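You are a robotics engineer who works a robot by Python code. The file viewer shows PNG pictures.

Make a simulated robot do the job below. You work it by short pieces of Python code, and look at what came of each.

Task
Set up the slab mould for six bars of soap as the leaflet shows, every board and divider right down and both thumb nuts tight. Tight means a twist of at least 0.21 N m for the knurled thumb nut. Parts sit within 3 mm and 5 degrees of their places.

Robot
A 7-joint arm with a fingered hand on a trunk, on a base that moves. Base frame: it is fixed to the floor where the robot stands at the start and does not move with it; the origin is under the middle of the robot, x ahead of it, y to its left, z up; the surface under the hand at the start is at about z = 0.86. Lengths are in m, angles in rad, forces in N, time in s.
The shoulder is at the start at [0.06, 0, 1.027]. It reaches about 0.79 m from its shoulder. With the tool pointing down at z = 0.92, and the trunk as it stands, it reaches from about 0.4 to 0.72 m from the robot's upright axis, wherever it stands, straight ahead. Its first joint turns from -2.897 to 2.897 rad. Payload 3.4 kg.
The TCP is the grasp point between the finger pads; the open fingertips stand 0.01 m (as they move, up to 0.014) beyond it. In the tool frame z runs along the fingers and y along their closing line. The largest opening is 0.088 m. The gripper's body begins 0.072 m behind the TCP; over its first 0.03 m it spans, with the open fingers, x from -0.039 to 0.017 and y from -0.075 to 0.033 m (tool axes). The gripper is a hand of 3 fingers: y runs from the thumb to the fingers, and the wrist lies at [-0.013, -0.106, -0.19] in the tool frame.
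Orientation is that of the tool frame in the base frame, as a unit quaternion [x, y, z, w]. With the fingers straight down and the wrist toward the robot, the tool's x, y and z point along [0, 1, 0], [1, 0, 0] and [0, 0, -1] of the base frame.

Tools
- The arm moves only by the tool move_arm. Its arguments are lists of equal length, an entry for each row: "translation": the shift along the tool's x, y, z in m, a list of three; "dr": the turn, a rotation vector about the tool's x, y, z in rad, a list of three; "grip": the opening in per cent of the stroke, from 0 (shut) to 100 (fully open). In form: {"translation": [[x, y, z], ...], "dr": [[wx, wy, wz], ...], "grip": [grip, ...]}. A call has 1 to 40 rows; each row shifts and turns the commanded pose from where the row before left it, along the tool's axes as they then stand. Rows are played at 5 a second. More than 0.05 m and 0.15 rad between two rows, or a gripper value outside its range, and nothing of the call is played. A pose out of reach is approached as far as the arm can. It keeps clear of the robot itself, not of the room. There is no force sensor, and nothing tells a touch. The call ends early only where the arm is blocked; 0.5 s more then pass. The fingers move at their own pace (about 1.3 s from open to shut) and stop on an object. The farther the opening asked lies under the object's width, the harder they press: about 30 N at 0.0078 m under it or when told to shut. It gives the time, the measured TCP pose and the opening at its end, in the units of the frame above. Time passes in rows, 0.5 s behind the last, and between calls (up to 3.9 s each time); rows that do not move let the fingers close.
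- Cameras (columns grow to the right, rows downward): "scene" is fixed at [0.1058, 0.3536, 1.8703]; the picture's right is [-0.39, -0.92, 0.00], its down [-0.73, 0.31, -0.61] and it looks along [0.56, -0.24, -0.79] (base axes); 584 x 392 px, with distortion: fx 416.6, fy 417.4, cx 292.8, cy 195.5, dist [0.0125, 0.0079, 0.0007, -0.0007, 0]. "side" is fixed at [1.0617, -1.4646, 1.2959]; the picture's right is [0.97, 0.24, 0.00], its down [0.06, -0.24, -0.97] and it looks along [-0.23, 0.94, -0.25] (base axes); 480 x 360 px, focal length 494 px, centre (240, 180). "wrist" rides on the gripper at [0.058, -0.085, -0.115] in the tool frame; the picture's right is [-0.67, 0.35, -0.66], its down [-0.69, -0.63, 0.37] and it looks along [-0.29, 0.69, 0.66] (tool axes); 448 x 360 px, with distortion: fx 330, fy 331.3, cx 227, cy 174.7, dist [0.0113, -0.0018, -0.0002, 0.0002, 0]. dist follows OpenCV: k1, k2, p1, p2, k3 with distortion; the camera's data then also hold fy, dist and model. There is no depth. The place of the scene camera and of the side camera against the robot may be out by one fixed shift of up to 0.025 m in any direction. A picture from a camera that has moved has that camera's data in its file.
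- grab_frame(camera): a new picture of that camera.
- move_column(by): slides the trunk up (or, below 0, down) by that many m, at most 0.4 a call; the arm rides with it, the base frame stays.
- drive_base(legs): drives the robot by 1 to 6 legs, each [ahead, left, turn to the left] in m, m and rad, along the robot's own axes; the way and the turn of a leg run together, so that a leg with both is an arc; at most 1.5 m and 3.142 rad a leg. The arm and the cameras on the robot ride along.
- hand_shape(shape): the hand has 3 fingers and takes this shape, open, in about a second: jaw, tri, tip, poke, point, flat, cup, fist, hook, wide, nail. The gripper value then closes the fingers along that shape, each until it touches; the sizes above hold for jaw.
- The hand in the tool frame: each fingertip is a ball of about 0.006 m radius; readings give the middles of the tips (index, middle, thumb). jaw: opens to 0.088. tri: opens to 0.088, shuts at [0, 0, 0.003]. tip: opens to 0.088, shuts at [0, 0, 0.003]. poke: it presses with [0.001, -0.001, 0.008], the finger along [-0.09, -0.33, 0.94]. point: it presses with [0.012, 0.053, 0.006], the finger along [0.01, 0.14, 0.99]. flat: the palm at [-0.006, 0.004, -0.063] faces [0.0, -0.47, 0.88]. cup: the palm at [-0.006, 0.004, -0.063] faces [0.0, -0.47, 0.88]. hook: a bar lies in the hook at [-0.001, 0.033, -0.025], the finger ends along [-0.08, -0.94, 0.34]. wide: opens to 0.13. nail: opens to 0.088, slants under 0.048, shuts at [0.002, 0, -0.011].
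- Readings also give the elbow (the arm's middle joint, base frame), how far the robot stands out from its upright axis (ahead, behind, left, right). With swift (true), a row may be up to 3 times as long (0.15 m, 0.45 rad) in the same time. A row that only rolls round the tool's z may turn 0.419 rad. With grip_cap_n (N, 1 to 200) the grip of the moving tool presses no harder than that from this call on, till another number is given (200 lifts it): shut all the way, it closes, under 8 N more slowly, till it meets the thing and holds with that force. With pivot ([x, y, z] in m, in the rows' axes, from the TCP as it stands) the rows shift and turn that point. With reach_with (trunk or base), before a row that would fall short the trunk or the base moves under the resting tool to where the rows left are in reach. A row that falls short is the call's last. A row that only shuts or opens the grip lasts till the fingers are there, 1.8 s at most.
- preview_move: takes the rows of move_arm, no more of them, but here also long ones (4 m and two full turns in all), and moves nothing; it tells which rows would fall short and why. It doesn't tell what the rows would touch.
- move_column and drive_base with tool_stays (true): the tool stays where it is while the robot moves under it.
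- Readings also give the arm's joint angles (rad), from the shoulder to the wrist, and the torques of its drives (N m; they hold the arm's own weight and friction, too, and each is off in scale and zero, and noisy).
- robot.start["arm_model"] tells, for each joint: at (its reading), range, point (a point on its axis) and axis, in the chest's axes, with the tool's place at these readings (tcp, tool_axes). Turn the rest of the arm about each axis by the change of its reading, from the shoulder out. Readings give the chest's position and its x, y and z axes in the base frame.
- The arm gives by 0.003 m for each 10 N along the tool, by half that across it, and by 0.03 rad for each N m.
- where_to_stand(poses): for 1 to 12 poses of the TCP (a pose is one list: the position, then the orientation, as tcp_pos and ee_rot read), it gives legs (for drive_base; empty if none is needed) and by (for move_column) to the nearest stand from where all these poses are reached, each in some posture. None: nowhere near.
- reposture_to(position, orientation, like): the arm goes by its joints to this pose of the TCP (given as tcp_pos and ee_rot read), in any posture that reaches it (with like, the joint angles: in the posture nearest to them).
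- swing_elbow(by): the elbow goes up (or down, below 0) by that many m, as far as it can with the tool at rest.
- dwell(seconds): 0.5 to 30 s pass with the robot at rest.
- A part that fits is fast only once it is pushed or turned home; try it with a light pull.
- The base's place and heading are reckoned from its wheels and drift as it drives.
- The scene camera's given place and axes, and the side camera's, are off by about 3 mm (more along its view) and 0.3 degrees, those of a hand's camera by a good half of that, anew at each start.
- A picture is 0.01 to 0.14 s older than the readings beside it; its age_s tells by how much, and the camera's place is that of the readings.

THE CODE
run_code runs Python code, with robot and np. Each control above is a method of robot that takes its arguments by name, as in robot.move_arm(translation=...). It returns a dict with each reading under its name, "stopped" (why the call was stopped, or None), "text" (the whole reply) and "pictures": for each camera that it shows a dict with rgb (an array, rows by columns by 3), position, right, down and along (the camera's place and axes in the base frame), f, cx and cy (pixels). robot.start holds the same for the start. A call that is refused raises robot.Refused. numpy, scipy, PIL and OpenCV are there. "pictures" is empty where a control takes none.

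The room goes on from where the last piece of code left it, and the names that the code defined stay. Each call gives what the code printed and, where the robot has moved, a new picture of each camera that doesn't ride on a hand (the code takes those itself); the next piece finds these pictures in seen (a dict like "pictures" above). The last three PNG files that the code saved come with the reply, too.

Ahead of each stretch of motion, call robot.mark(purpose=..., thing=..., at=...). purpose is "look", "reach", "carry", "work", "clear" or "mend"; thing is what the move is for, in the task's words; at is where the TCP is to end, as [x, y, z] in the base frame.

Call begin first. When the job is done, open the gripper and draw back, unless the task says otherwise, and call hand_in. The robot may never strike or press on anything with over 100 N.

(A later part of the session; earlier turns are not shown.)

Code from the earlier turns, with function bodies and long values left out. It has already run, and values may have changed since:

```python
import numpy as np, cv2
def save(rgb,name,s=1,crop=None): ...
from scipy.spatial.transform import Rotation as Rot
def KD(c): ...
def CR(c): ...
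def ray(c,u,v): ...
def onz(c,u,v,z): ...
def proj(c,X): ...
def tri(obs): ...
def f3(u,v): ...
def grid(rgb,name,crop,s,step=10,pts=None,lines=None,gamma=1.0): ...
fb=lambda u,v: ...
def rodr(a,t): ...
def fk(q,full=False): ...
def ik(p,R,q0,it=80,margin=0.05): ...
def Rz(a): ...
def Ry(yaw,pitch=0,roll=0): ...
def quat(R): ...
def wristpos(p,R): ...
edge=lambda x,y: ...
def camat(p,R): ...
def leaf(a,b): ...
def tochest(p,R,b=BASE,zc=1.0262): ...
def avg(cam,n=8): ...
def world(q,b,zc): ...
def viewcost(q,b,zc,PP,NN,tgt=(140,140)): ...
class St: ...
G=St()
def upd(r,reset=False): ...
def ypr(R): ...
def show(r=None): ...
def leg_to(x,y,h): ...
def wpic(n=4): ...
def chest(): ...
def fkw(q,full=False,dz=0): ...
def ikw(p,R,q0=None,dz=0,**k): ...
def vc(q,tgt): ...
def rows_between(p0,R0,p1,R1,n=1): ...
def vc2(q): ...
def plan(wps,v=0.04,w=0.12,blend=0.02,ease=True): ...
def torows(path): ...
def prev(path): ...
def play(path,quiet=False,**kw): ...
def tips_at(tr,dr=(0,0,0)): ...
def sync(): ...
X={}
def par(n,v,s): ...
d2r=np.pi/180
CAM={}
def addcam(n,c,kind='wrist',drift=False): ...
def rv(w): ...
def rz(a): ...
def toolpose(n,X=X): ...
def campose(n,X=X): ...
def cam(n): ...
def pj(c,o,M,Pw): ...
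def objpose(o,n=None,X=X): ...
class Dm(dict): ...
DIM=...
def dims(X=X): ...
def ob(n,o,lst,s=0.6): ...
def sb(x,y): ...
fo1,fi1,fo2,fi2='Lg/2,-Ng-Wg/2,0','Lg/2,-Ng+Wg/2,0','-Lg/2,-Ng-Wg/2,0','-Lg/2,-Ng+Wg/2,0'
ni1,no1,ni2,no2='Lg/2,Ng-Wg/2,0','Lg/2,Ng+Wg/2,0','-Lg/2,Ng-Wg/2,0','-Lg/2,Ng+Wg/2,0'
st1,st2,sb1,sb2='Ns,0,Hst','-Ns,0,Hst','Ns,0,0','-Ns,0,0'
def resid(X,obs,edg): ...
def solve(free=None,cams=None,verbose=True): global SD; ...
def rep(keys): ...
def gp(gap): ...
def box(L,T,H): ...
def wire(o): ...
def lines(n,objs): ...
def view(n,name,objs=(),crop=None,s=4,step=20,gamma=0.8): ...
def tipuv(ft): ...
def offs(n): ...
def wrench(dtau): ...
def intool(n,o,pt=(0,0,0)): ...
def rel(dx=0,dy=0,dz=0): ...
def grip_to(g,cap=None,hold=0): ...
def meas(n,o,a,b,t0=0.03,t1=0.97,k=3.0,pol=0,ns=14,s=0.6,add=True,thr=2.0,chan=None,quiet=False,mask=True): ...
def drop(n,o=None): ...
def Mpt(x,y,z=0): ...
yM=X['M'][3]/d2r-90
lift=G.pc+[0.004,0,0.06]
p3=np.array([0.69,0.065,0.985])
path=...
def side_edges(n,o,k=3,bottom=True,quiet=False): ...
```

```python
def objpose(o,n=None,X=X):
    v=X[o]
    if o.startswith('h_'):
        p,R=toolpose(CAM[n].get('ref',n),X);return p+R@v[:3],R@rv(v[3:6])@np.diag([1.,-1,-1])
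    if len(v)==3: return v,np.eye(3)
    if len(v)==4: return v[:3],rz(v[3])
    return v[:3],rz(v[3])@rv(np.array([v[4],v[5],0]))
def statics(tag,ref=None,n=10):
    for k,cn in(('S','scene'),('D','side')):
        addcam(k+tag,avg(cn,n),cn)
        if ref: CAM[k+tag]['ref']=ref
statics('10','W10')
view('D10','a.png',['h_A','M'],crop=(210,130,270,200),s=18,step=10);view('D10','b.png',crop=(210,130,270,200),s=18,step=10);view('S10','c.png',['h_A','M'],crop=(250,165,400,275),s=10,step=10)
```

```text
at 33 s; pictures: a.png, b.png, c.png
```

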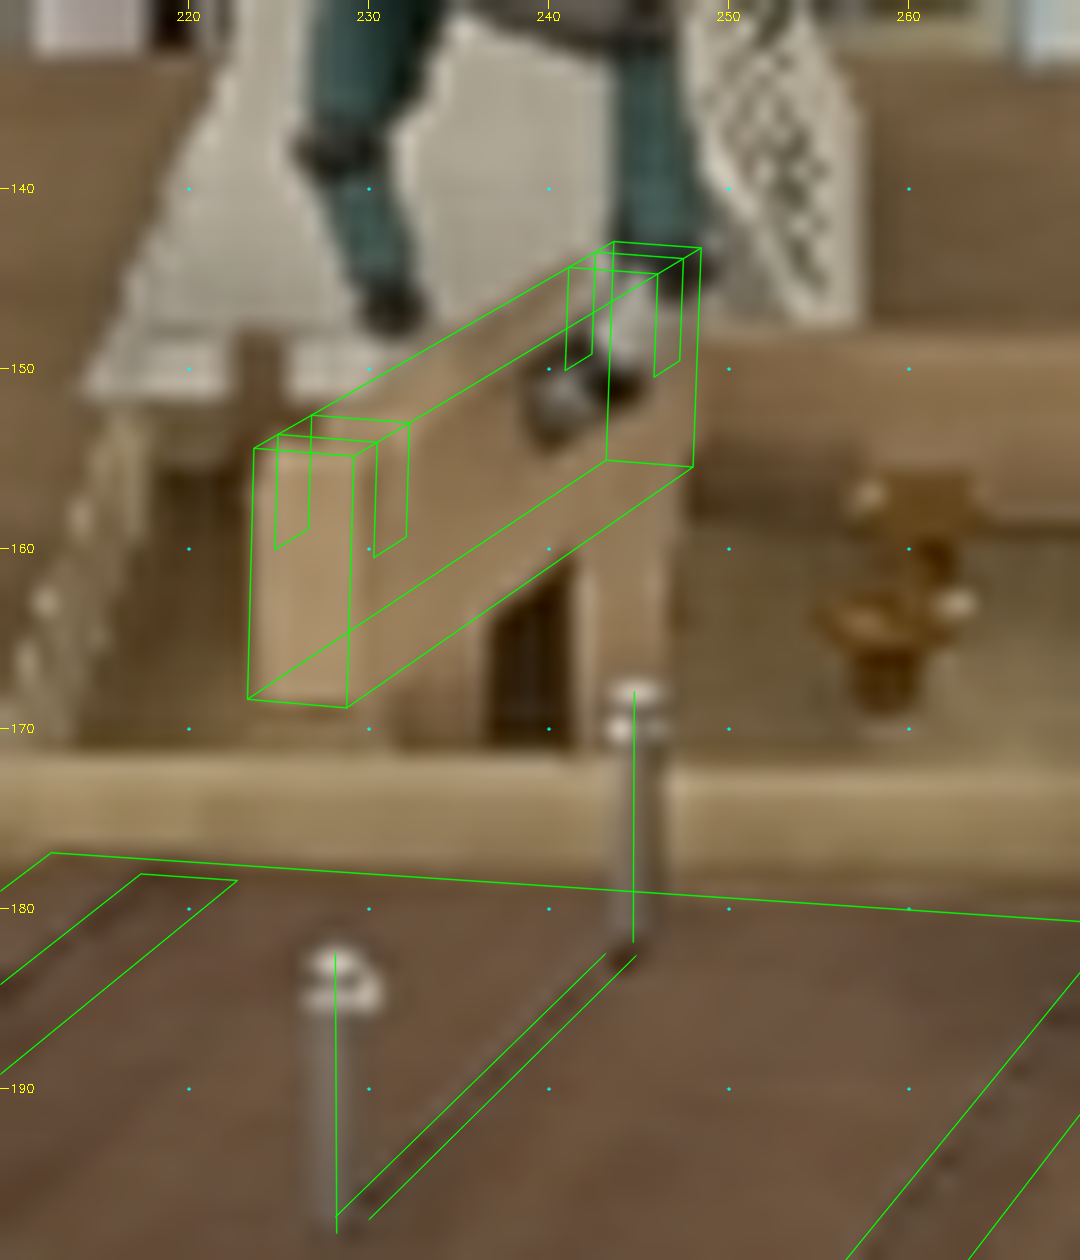

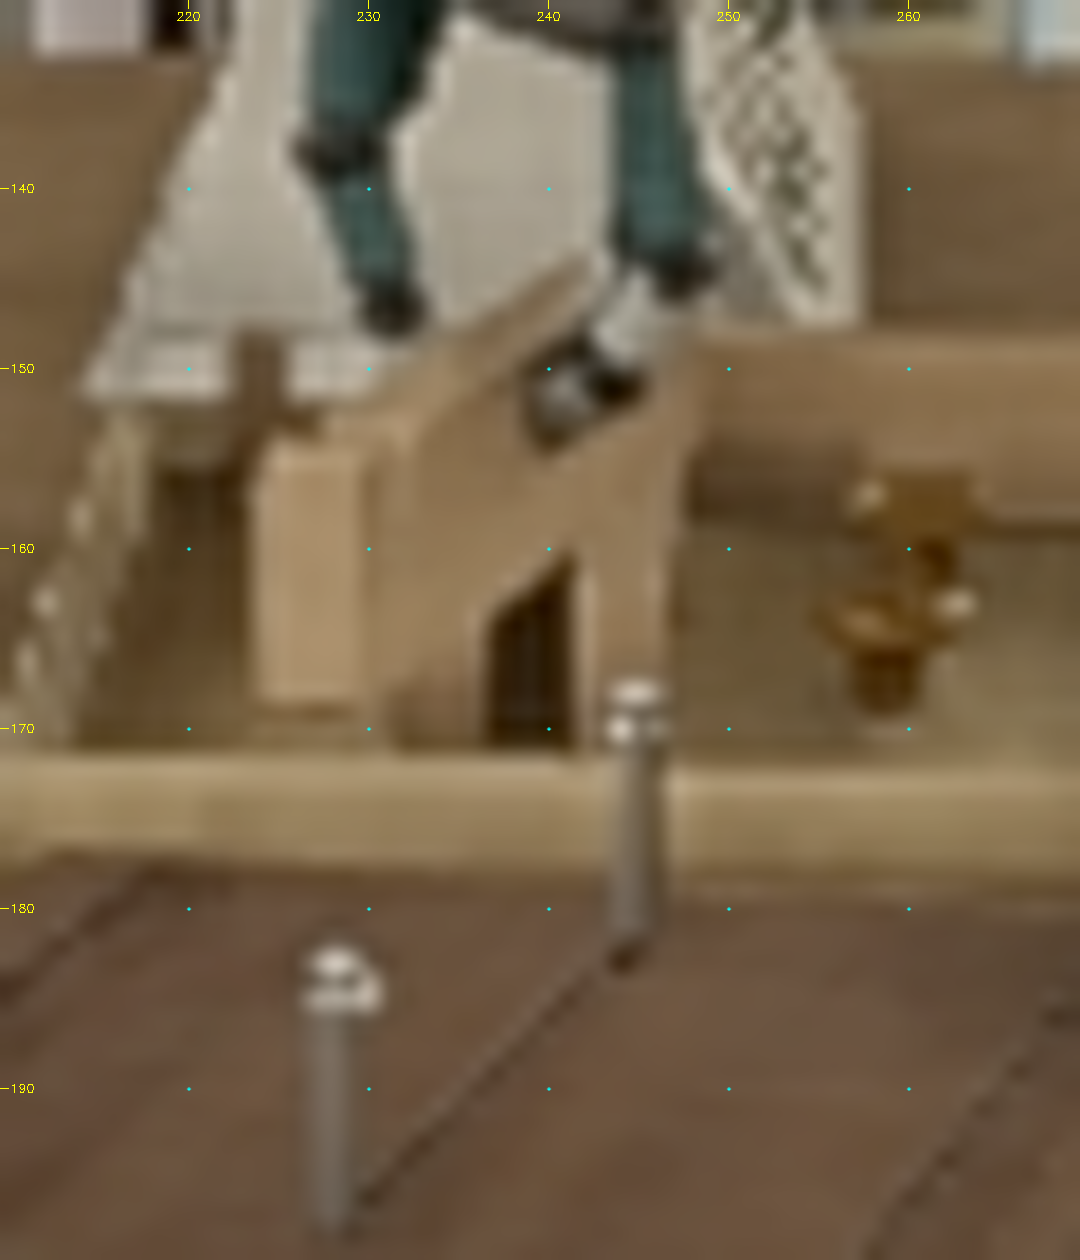

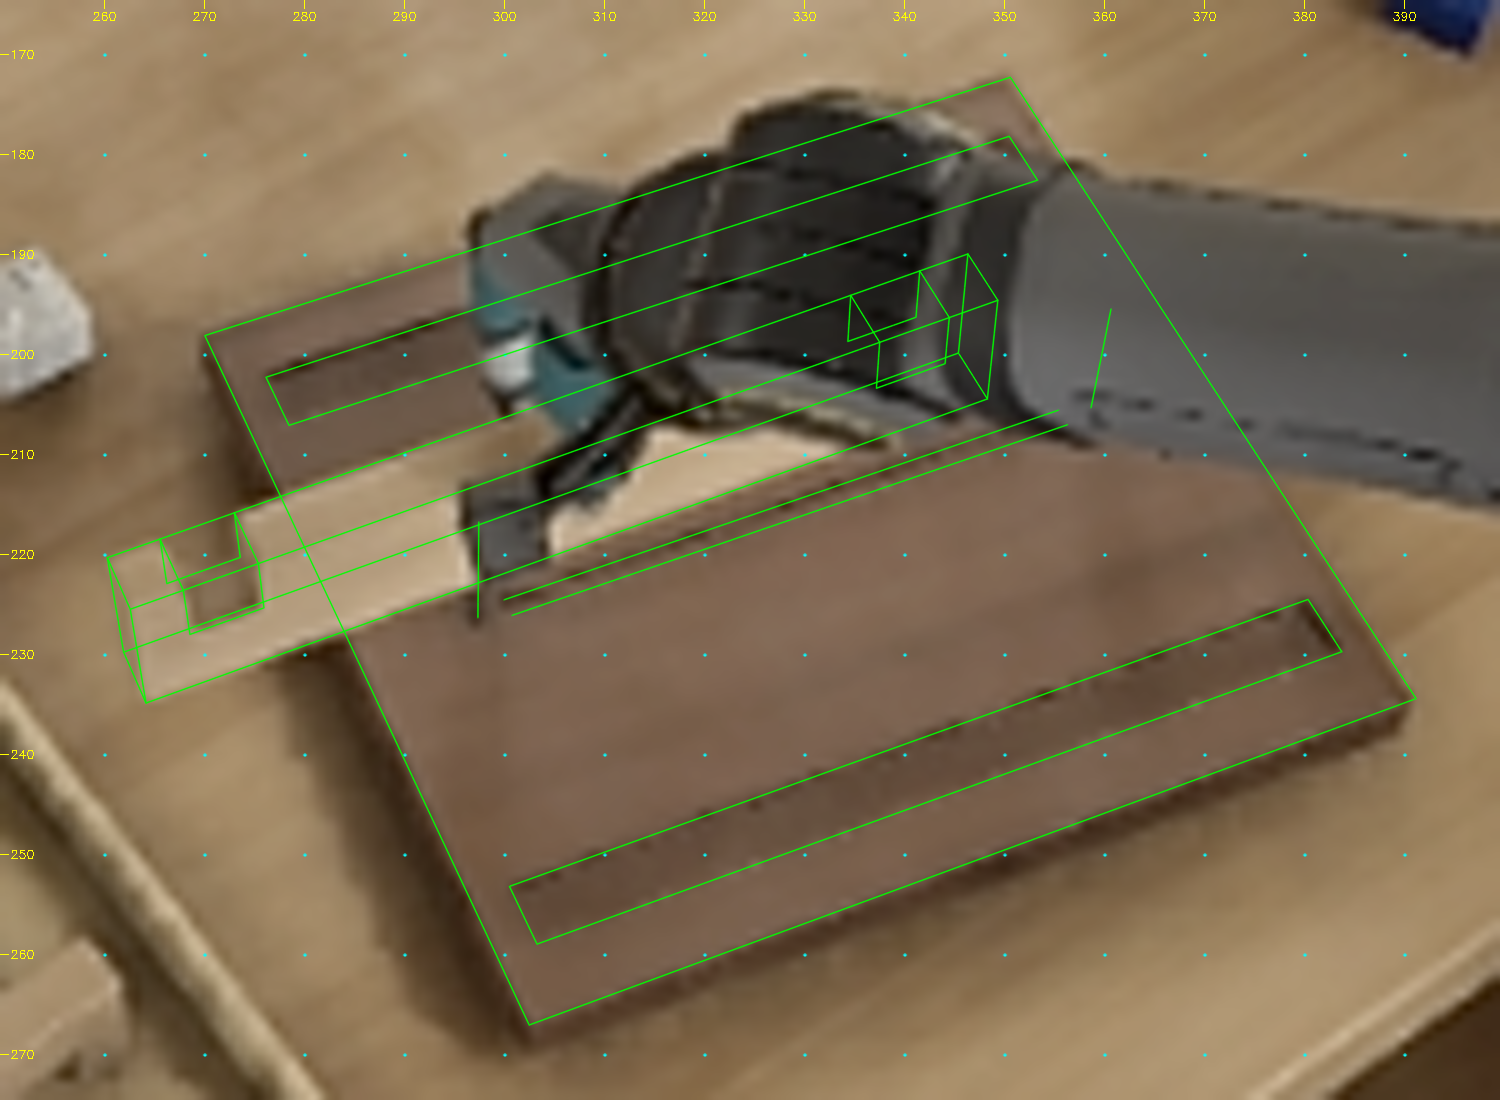

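```python
meas('D10','h_A','-Ls/2,Ts/2,-Hs','-Ls/2,Ts/2,0',0.15,0.85,k=1.5,ns=4,s=0.4);meas('D10','h_A','-Ls/2,-Ts/2,-Hs','-Ls/2,-Ts/2,0',0.15,0.85,k=1.5,ns=4,s=0.4)
meas('D10','h_A','-Ls/2,-Ts/2,-Hs','-Ls/2,Ts/2,-Hs',0.3,0.7,k=1.5,ns=2,s=0.4);meas('D10','h_A','-Ls/2,Ts/2,0','Ls/2,Ts/2,0',0.55,0.82,k=1.5,ns=4,s=0.4);meas('D10','h_A','-Ls/2,-Ts/2,-Hs','Ls/2,-Ts/2,-Hs',0.42,0.58,k=1.5,ns=3,s=0.4)
meas('S10','h_A','-Ls/2,Ts/2,-Hs','Ls/2,Ts/2,-Hs',0.15,0.45,k=1.5,ns=6,s=0.4);meas('S10','h_A','-Ls/2,Ts/2,-Hs','Ls/2,Ts/2,-Hs',0.62,0.97,k=1.5,ns=6,s=0.4);meas('S10','h_A','-Ls/2,-Ts/2,0','Ls/2,-Ts/2,0',0.6,0.82,k=1.5,ns=5,s=0.4);meas('S10','h_A','Ls/2,-Ts/2,0','Ls/2,Ts/2,0',0.3,0.7,k=1.5,ns=2,s=0.4)
# the base's outline ties the fixed cameras to the base
meas('S','M','-Bx/2,-By/2,0','Bx/2,-By/2,0',0.05,0.3,k=1.5,ns=4,s=0.4);meas('S10','M','-Bx/2,-By/2,0','-Bx/2,By/2,0',0.68,0.95,k=1.5,ns=4,s=0.4)
solve();rep(['he','h_A','M','Ls','Lg','Wg','Ts','Hs','Ns','Ng'])
def tool_for(h,ptop,Robj):
    v=X[h];R=Robj@np.diag([1.,-1,-1])@rv(v[3:6]).T;return np.array(ptop)-R@v[:3],R
def place_pose(h,x,y,ztop,turn=0):
    p,R=objpose('M');return tool_for(h,Mpt(x,y,ztop),R@Rz(turn))
def inM(n,o,pts):
    p,R=objpose('M');po,Ro=objpose(o,n);return ((po+np.array(pts)@Ro.T-p)@R)*1000
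d=dims();dp,dw=offs('W10');print(dp*1000,np.degrees(dw))
pH,RH=place_pose('h_A',0,-d.Ng,d.Hs+0.006);print(pH,ypr(RH))
pH=pH-dp*0.5;RH=rv(-dw*0.5)@RH
path=plan([(pH+[-0.025,0.015,0.055],RH,0),(pH+[0,0,0.025],RH,0,0.02),(pH,RH,0,0.008)],v=0.03,blend=0.015)
if prev(path):
    robot.mark(purpose='carry',thing='side board',at=pH.tolist())
    play(path);W11=wpic(8);addcam('W11',W11);statics('11','W11')
    view('W11','a.png',['h_A','M']);view('W11','b.png',s=4,step=10);view('S11','c.png',['h_A','M'],crop=(250,145,400,255),s=10,step=10)
```

```text
D10 h_A -Ls/2,Ts/2,-Hs | -Ls/2,Ts/2,0 [0.4, 0.2, 0.0, 0.0]
D10 h_A -Ls/2,-Ts/2,-Hs | -Ls/2,-Ts/2,0 [0.7, 0.5, 0.4, 0.3]
D10 h_A -Ls/2,-Ts/2,-Hs | -Ls/2,Ts/2,-Hs [0.3, 0.1]
D10 h_A -Ls/2,Ts/2,0 | Ls/2,Ts/2,0 [-0.2, -0.1, -0.3, -0.5]
D10 h_A -Ls/2,-Ts/2,-Hs | Ls/2,-Ts/2,-Hs [0.3, 0.3]
S10 h_A -Ls/2,Ts/2,-Hs | Ls/2,Ts/2,-Hs [-0.8, -0.2, 0.1, 0.0, 0.0, 0.0]
S10 h_A -Ls/2,Ts/2,-Hs | Ls/2,Ts/2,-Hs [-0.0, 0.1, -0.1, 0.0, -0.0, 0.0]
S10 h_A -Ls/2,-Ts/2,0 | Ls/2,-Ts/2,0 [-0.1, -0.1, -0.1, -0.0, -0.1]
S10 h_A Ls/2,-Ts/2,0 | Ls/2,Ts/2,0 [-0.3, -0.3]
S M -Bx/2,-By/2,0 | Bx/2,-By/2,0 [0.3]
S10 M -Bx/2,-By/2,0 | -Bx/2,By/2,0 [1.6, -0.0, 0.1, 0.2]
rms 0.57 n 797 it 2
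he [0.34, 2.2, 0.51, 0.13, -0.02, -0.02] ± [0.79, 0.78, 0.71, 0.08, 0.07, 0.12]
h_A [0.16, -0.39, -9.56, 1.29, -1.76, 1.83] ± [0.76, 0.74, 0.61, 0.21, 0.2, 0.18]
M [710.69, -20.91, 882.04, 88.75] ± [0.87, 0.88, 1.01, 0.13]
Ls [244.35] ± [0.69]
Lg [246.31] ± [0.81]
Wg [19.1] ± [0.39]
Ts [17.36] ± [0.08]
Hs [42.92] ± [0.24]
Ns [97.73] ± [0.28]
Ng [93.15] ± [0.3]
[-0.1598 -1.1579  1.061 ] [0.2731 0.0823 0.0403]
[ 0.8044 -0.0228  0.9214] [ 0.5652 -1.3152  1.7375]
11 rows: every row is in reach
fingertips at the last pose, as now bent (base frame): [[0.815, -0.018, 0.918], [0.816, -0.03, 0.918], [0.791, -0.022, 0.919]]
t 35.8 stop None tcp [ 0.8054 -0.0223  0.9211] err mm [ 0.8828 -0.069   0.2218] ZYX [ 0.3035 -1.5437  1.5356] roterr deg [-0.0635 -0.1892 -0.2465] gap 0.0101
  q [ 1.288  1.216  1.213  1.538 -1.504  0.621  0.541] tau [-0.71, -10.92, 5.72, -3.08, -0.02, -0.5, 0.15] chest [0.1965, 0.0798, 1.1133] elbow [0.4002, -0.1072, 1.1933]
at 36 s; pictures: scene, side, a.png, b.png, c.png
```

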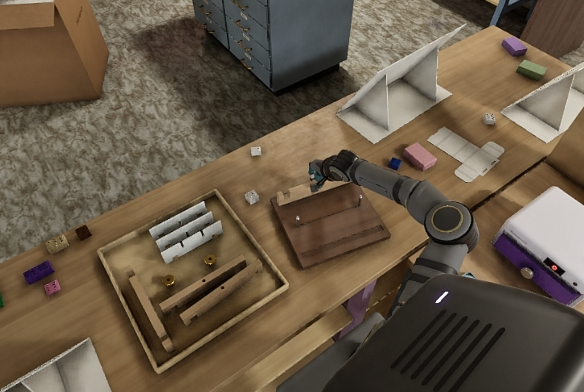

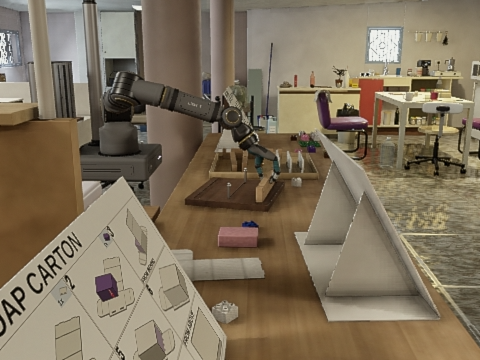

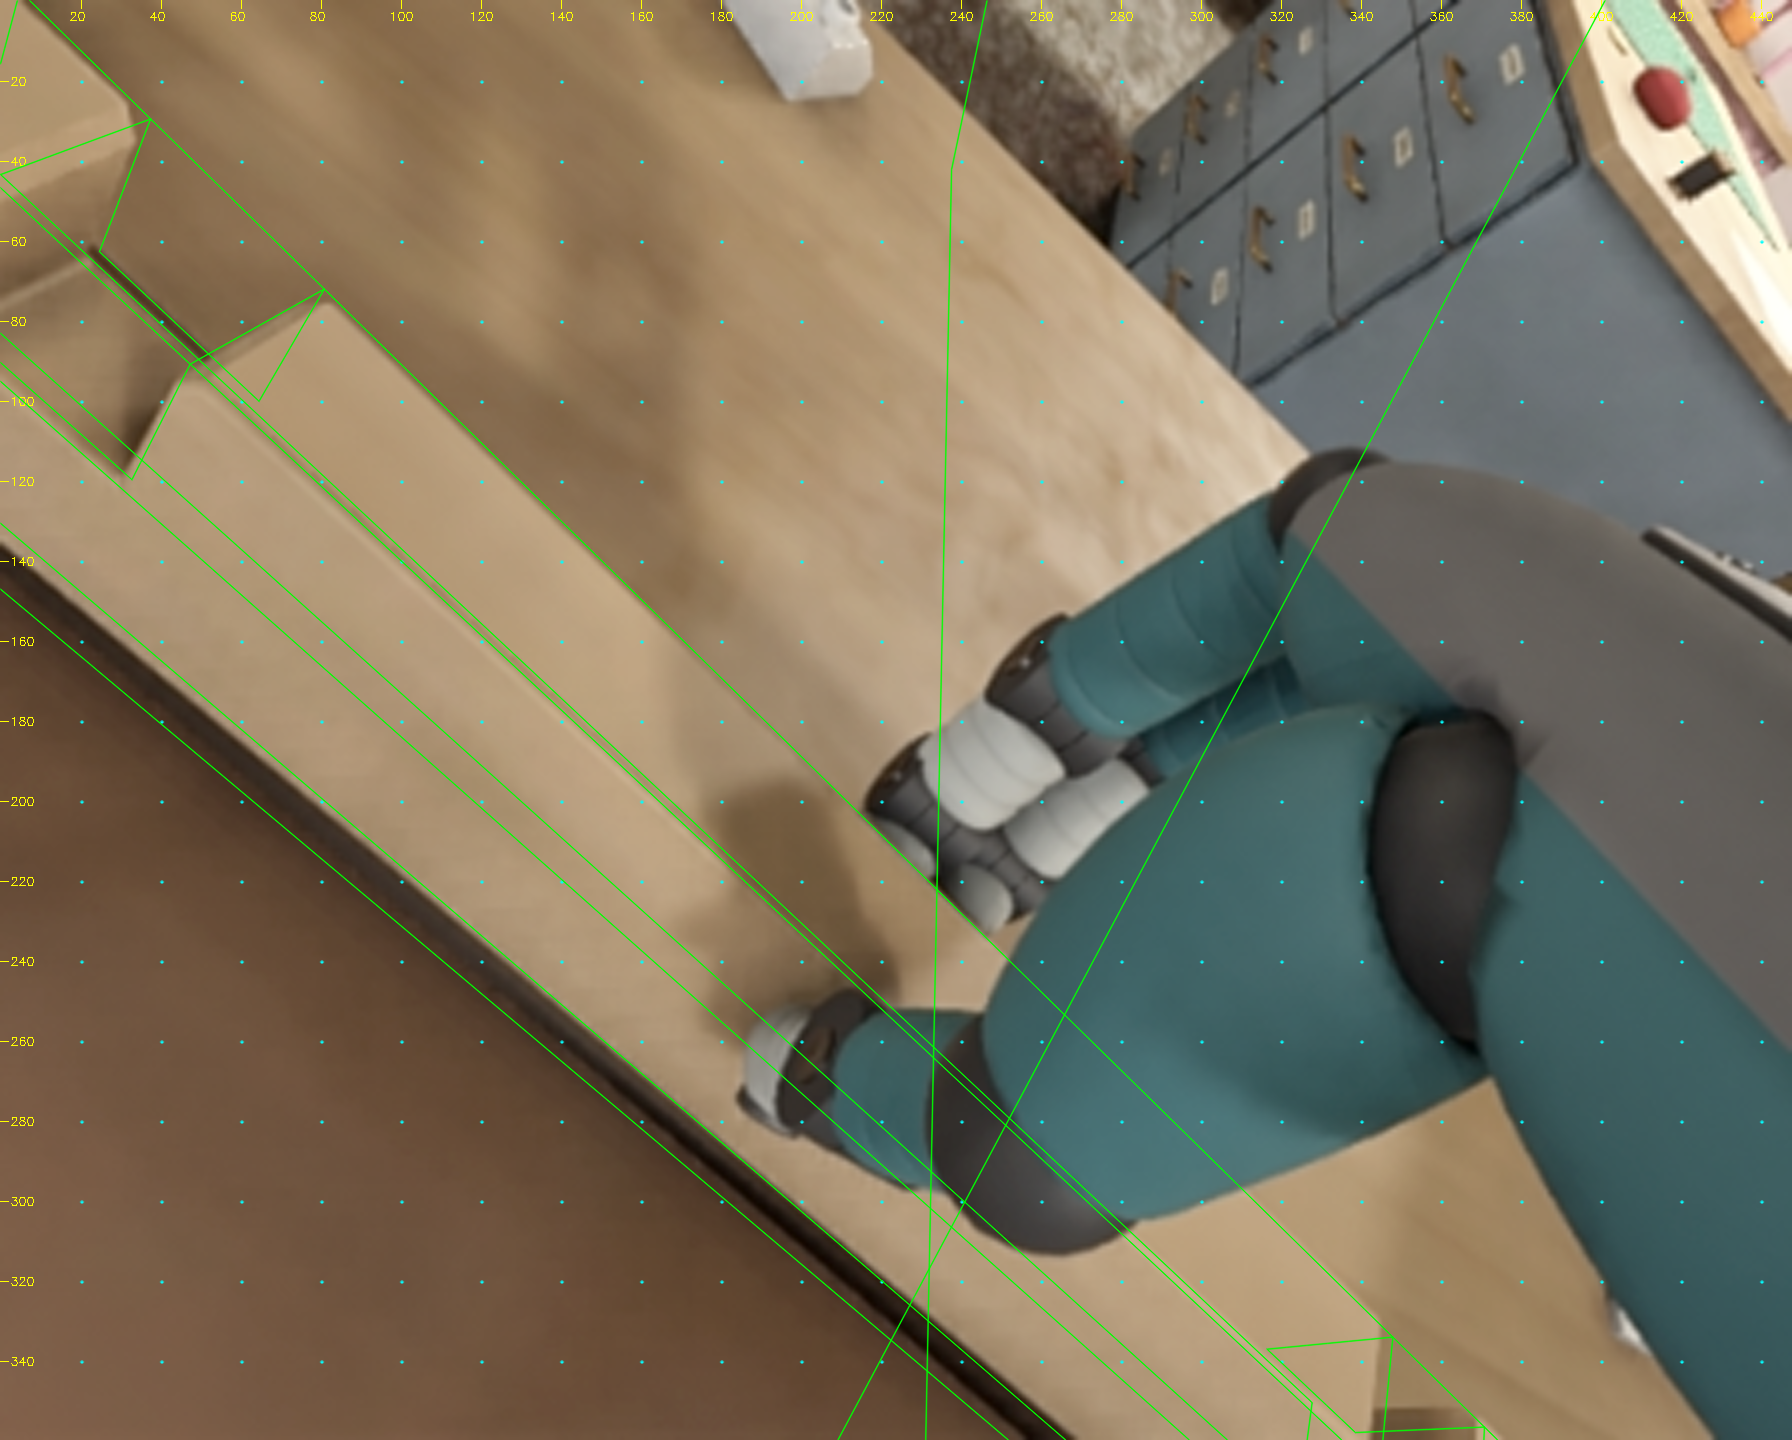

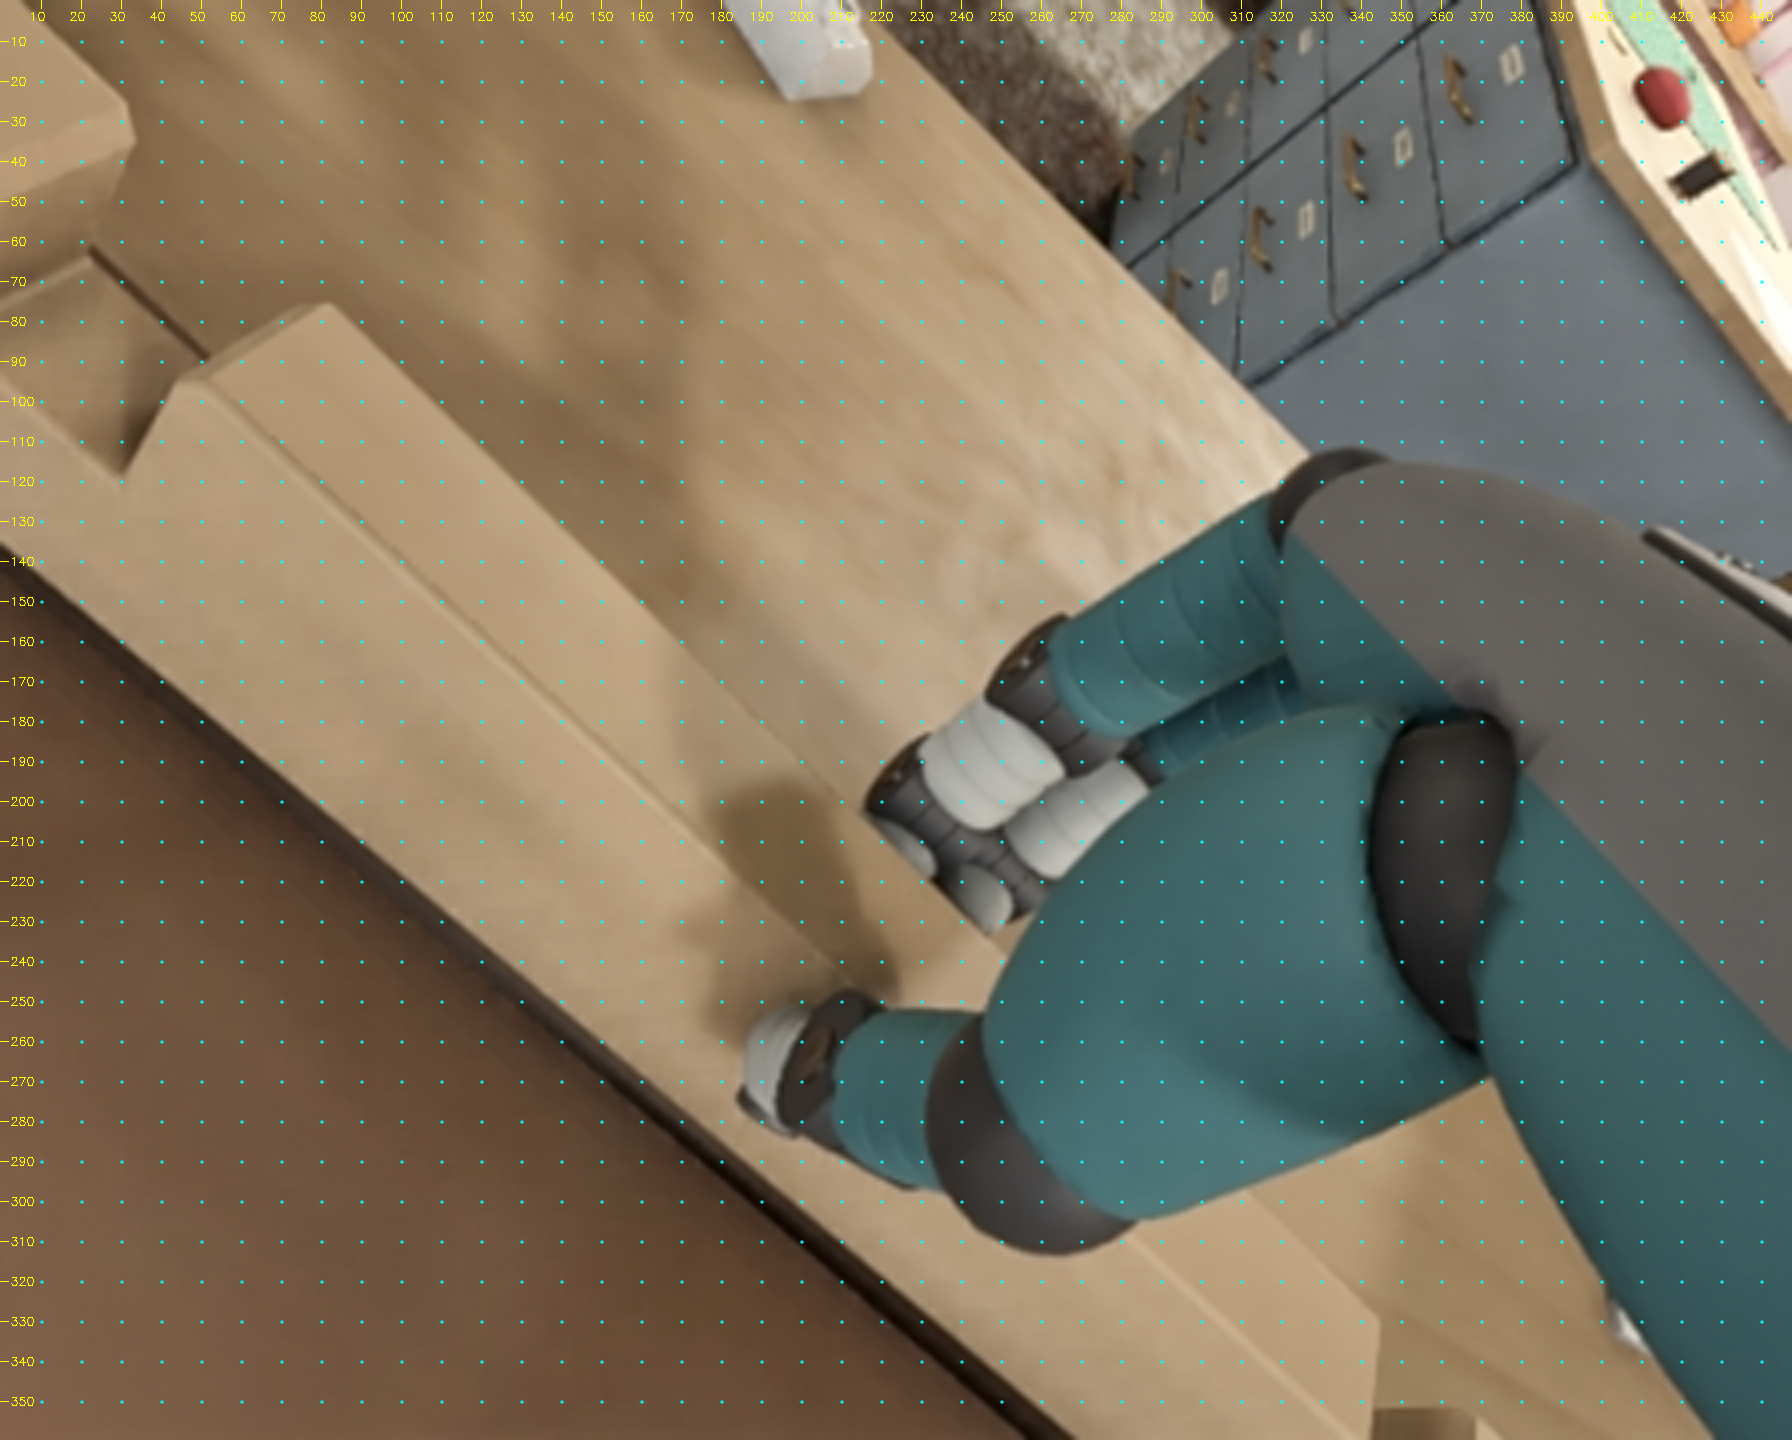

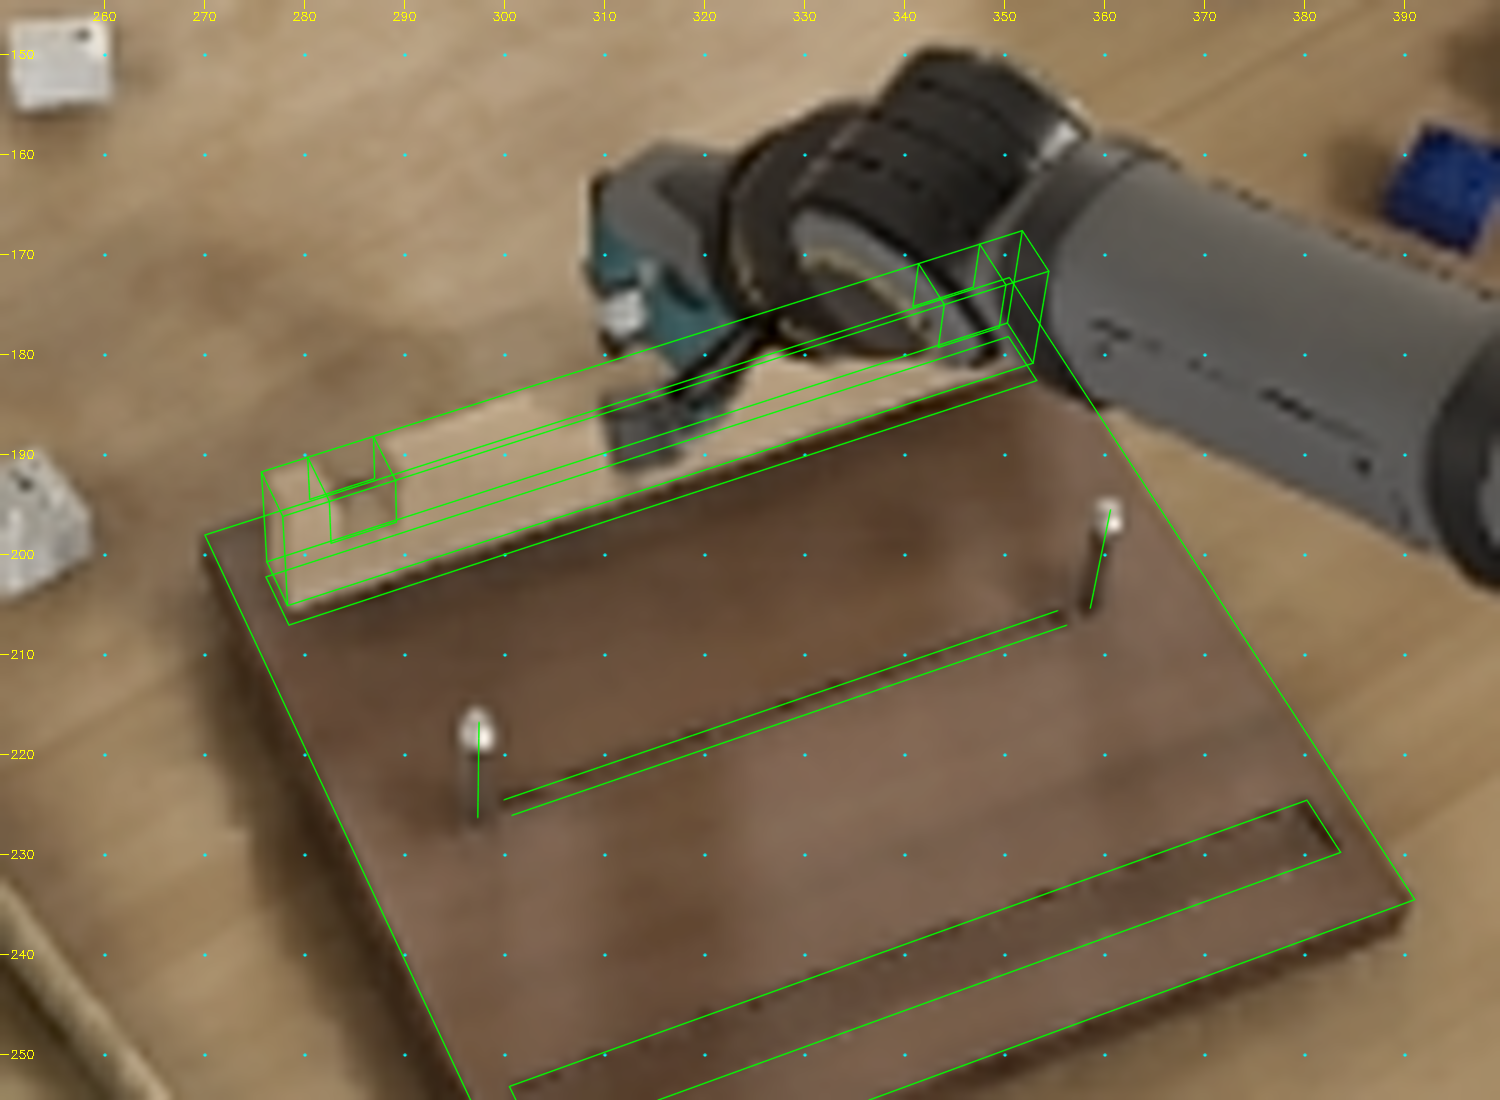

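```python
par('h_A1',X['h_A'],[0.001,0.001,0.001,0.02,0.02,0.02])
side_edges('W11','h_A1',k=4,quiet=True);solve(['h_A1'],['W11']);side_edges('W11','h_A1',k=2)
meas('W11','M',fi2,fi1,0.25,0.85,k=4,ns=16,chan=[1,0,-0.6],pol=-1,thr=1)
meas('W11','M','-Bx/2,-By/2,0','Bx/2,-By/2,0',0.835,0.88,k=2,ns=3,pol=1)
meas('S11','h_A1','-Ls/2,Ts/2,-Hs','Ls/2,Ts/2,-Hs',0.1,0.97,k=1.5,ns=12,s=0.4);meas('S11','h_A1','-Ls/2,-Ts/2,0','Ls/2,-Ts/2,0',0.62,0.82,k=1.5,ns=5,s=0.4);meas('S11','h_A1','Ls/2,-Ts/2,0','Ls/2,-Ts/2,-Hs',0.15,0.9,k=1.5,ns=4,s=0.4)
meas('S11','M','Bx/2,-By/2,0','Bx/2,By/2,0',0.05,0.4,k=1.5,ns=6,s=0.4,add=False)
view('D11','a.png',['h_A1','M'],crop=(235,160,295,215),s=18,step=10);view('D11','b.png',crop=(235,160,295,215),s=18,step=10)
```

```text
rms 1.03 n 66 it 4
W11 h_A1 -Ls/2,-Ts/2,0 | Ls/2,-Ts/2,0 [-0.4, -0.4, -0.3, -0.9, -1.3, -1.0, -0.3, -0.3, -0.2, -0.1, -0.1, -0.1, -0.0]
W11 h_A1 -Ls/2,-Ts/2,0 | Ls/2,-Ts/2,0 [0.6, 0.5, 0.4]
W11 h_A1 -Ls/2,Ts/2,0 | Ls/2,Ts/2,0 [0.9, 0.8, 0.8, 0.8, 0.8, -0.2, -0.3, -0.2, -0.1, -0.0, 0.1, 0.0, 0.3, 0.2, 0.2, 0.2, 0.3]
W11 h_A1 -Ls/2,Ts/2,-Hs | Ls/2,Ts/2,-Hs [0.1, 0.2, 0.2, 0.1, 0.1, 0.0, 0.1, -0.0, -0.0, 0.1, 0.0, -0.0, -0.1, -0.1, -0.1]
W11 h_A1 Ns-Wi/2,Ts/2,-Dn | Ns-Wi/2,Ts/2,-Cn [-0.2, -0.2, -0.1, -0.1, 0.0]
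W11 h_A1 Ns+Wi/2,-Ts/2,-Dn | Ns+Wi/2,-Ts/2,-Cn [-0.4, -0.2, -0.3]
W11 h_A1 Ns-Wi/2,Ts/2,-Cn | Ns-Wi/2,-Ts/2,-Cn [-0.3, -0.4, -0.5, -0.5]
W11 h_A1 Ns-Wi/2,Ts/2,-Dn | Ns+Wi/2,Ts/2,-Dn [0.4, 0.3, 0.3]
W11 h_A1 -Ns+Wi/2+Cn,Ts/2,0 | -Ns+Wi/2+Cn,-Ts/2,0 [-0.0, -0.2, 0.1, -0.1, 0.2]
W11 M -Lg/2,-Ng+Wg/2,0 | Lg/2,-Ng+Wg/2,0 [3.0, 3.0, 3.2, 3.3, 3.2, 3.2, 3.0, 2.9, 2.9, 3.0, 2.8, 3.1, 3.1, 3.4]
W11 M -Bx/2,-By/2,0 | Bx/2,-By/2,0 [-0.9, -1.1]
S11 h_A1 -Ls/2,Ts/2,-Hs | Ls/2,Ts/2,-Hs [-0.3, -0.2, -0.2, -0.2, -0.2, -0.2, -0.2, -0.1, -0.2, -0.1, -0.2, -0.1]
S11 h_A1 -Ls/2,-Ts/2,0 | Ls/2,-Ts/2,0 [-0.5, -0.3, -0.3, -0.3, -0.3]
S11 h_A1 Ls/2,-Ts/2,0 | Ls/2,-Ts/2,-Hs [-0.6, -0.3, -0.1, -0.0]
S11 M Bx/2,-By/2,0 | Bx/2,By/2,0 [1.6, 0.0, 0.2, 0.1, 0.1, 0.1]
at 36 s; pictures: a.png, b.png
```

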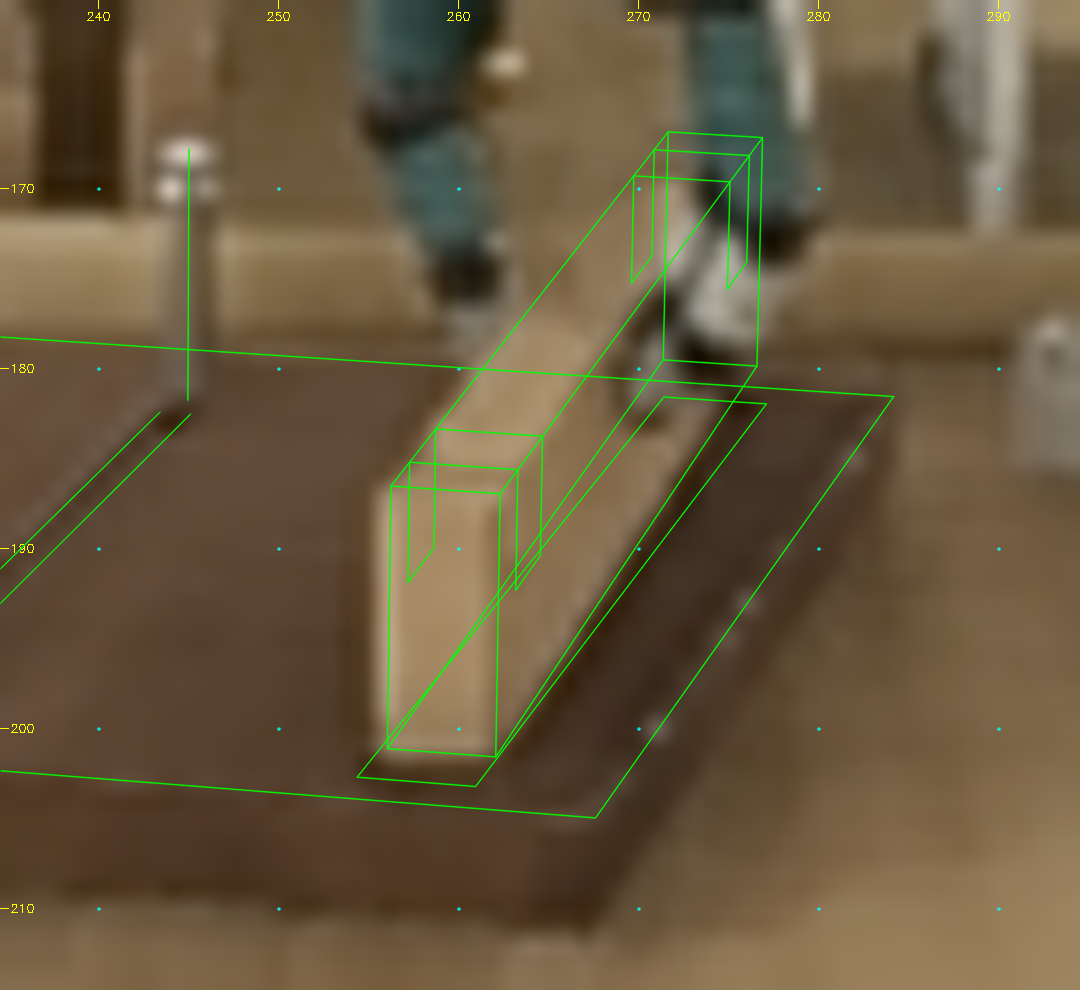

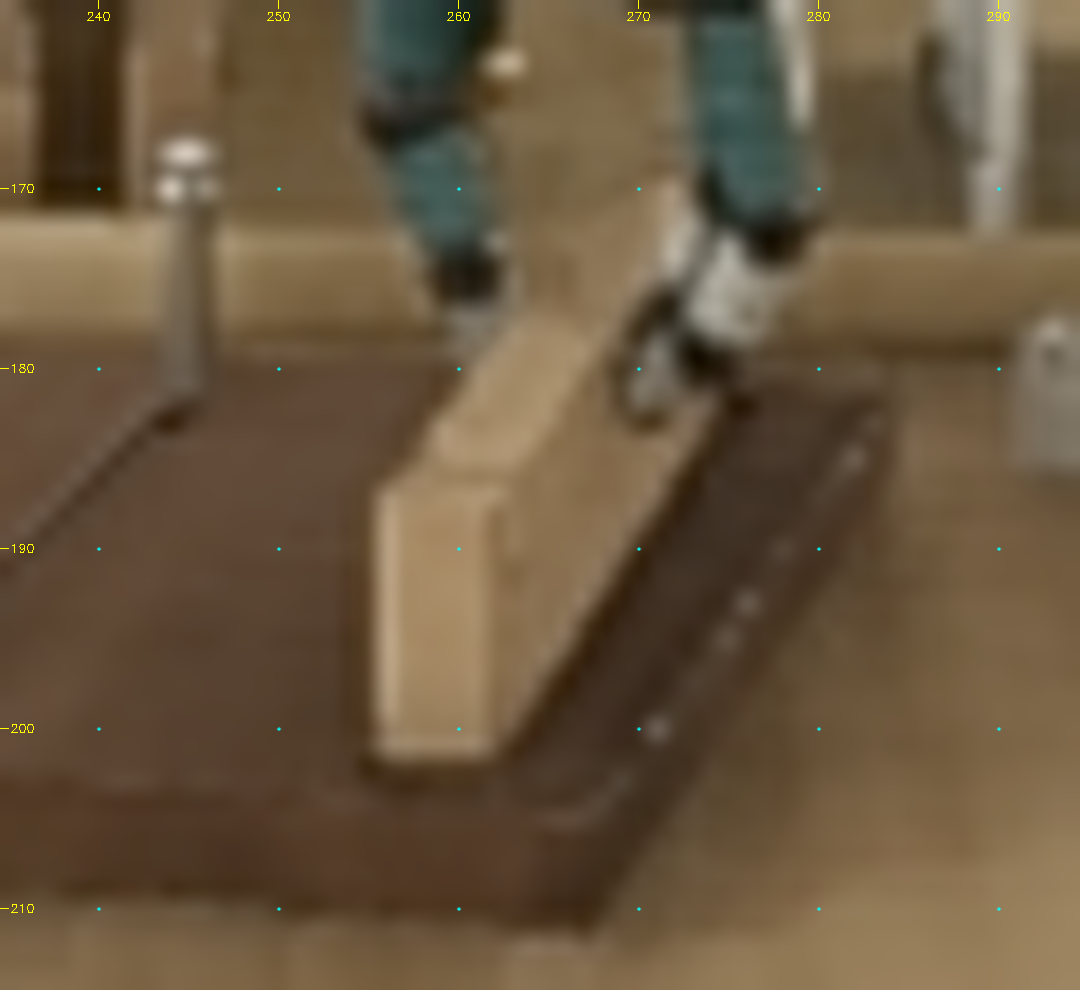

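```python
meas('D11','h_A1','-Ls/2,Ts/2,-Hs','-Ls/2,Ts/2,0',0.15,0.85,k=1.5,ns=4,s=0.4);meas('D11','h_A1','-Ls/2,-Ts/2,-Hs','-Ls/2,-Ts/2,0',0.15,0.85,k=1.2,ns=4,s=0.6,pol=-1)
meas('D11','h_A1','-Ls/2,-Ts/2,-Hs','-Ls/2,Ts/2,-Hs',0.3,0.7,k=1.5,ns=2,s=0.4);meas('D11','h_A1','-Ls/2,-Ts/2,-Hs','Ls/2,-Ts/2,-Hs',0.05,0.8,k=1.5,ns=8,s=0.4)
solve();rep(['he','h_A','h_A1','M','p_W11','Ls','Lg','Wg','Ts','Hs','Ns','Ng','Hst'])
d=dims();e=inM('W11','h_A1',[[-d.Ls/2,0,-d.Hs],[0,0,-d.Hs],[d.Ls/2,0,-d.Hs],[0,0,0]]);print(e-[0,-d.Ng*1000,0]);print(offs('W11'))
```

```text
D11 h_A1 -Ls/2,Ts/2,-Hs | -Ls/2,Ts/2,0 [-0.6, -0.7, -0.8, -0.8]
D11 h_A1 -Ls/2,-Ts/2,-Hs | -Ls/2,-Ts/2,0 [-0.4, -0.6, -0.6, -0.8]
D11 h_A1 -Ls/2,-Ts/2,-Hs | -Ls/2,Ts/2,-Hs [-0.2, -0.4]
D11 h_A1 -Ls/2,-Ts/2,-Hs | Ls/2,-Ts/2,-Hs [-0.1, 0.0, -0.0, -0.1, -0.3, -0.2, -0.4, -0.4]
rms 0.57 n 920 it 4
he [0.62, 2.0, 0.42, 0.16, -0.01, -0.06] ± [0.64, 0.63, 0.61, 0.08, 0.07, 0.1]
h_A [0.43, -0.58, -9.54, 1.28, -1.69, 1.75] ± [0.6, 0.6, 0.53, 0.21, 0.18, 0.16]
h_A1 [-0.17, -0.42, -9.58, 1.78, -0.8, 0.46] ± [0.59, 0.59, 0.53, 0.22, 0.18, 0.15]
M [711.18, -20.61, 881.62, 88.85] ± [0.73, 0.75, 0.92, 0.11]
p_W11 [-0.62, -0.28, 0.19, 0.04, -0.02, -0.05] ± [0.59, 0.64, 0.65, 0.08, 0.08, 0.07]
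Ls [244.39] ± [0.6]
Lg [246.42] ± [0.75]
Wg [18.46] ± [0.34]
Ts [17.31] ± [0.08]
Hs [42.99] ± [0.24]
Ns [97.79] ± [0.25]
Ng [93.42] ± [0.26]
Hst [47.48] ± [0.63]
[[-122.4808   -2.0738    5.0692]
 [  -0.3146    0.1041    6.5514]
 [ 121.8517    2.282     8.0336]
 [  -0.8323   -0.1129   49.5412]]
(array([ 0.0008, -0.0007,  0.0007]), array([-0.0019, -0.0028, -0.0044]))
at 36 s; pictures: none, as the robot has not moved
```

```python
def corrected(n,h,x,y,ztop,turn=0,gain=1.0):
    """commanded pose that brings the held part to its place, from picture n (taken at the present command)"""
    pt_,Rt_=place_pose(h,x,y,ztop,turn);p,R=toolpose(n)
    dR=rv(gain*Rot.from_matrix(Rt_@R.T).as_rotvec());return G.pc+(pt_-p),dR@G.Rc
tau0=np.array(G.r['joint torques'])
pa,Ra=corrected('W11','h_A1',0,-d.Ng,d.Hs+0.003);pb=pa-[0,0,0.005]
robot.mark(purpose='carry',thing='side board',at=pb.tolist())
play(plan([(pa,Ra,0,0.002),(pa-[0,0,0.0002],Ra,0,0.0002),(pb,Ra,0,0.0018)],v=0.002,w=0.008,blend=0.0002))
print('wrench',wrench(np.array(G.r['joint torques'])-tau0))
W12=wpic(8);addcam('W12',W12);statics('12','W12')
view('W12','a.png',s=4,step=10);view('D12','b.png',crop=(235,160,295,215),s=18,step=10);view('S12','c.png',crop=(260,160,370,230),s=12,step=10)
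```

```text
t 37.7 stop None tcp [ 0.8048 -0.0202  0.9152] err mm [0.3277 1.3255 2.8706] ZYX [-0.5056 -1.9397  1.1431] roterr deg [ 0.2383 -0.3183 -0.0415] gap 0.0101
  q [ 1.276  1.203  1.182  1.559 -1.552  0.597  0.616] tau [-0.88, -9.98, 5.09, -2.79, 0.04, -0.33, 0.15] chest [0.1964, 0.0797, 1.1133] elbow [0.4031, -0.1088, 1.1953]
wrench [-1.2925  0.1092  2.1557 -0.1469 -0.222  -0.1128]
at 38 s; pictures: scene, side, a.png, b.png, c.png
```

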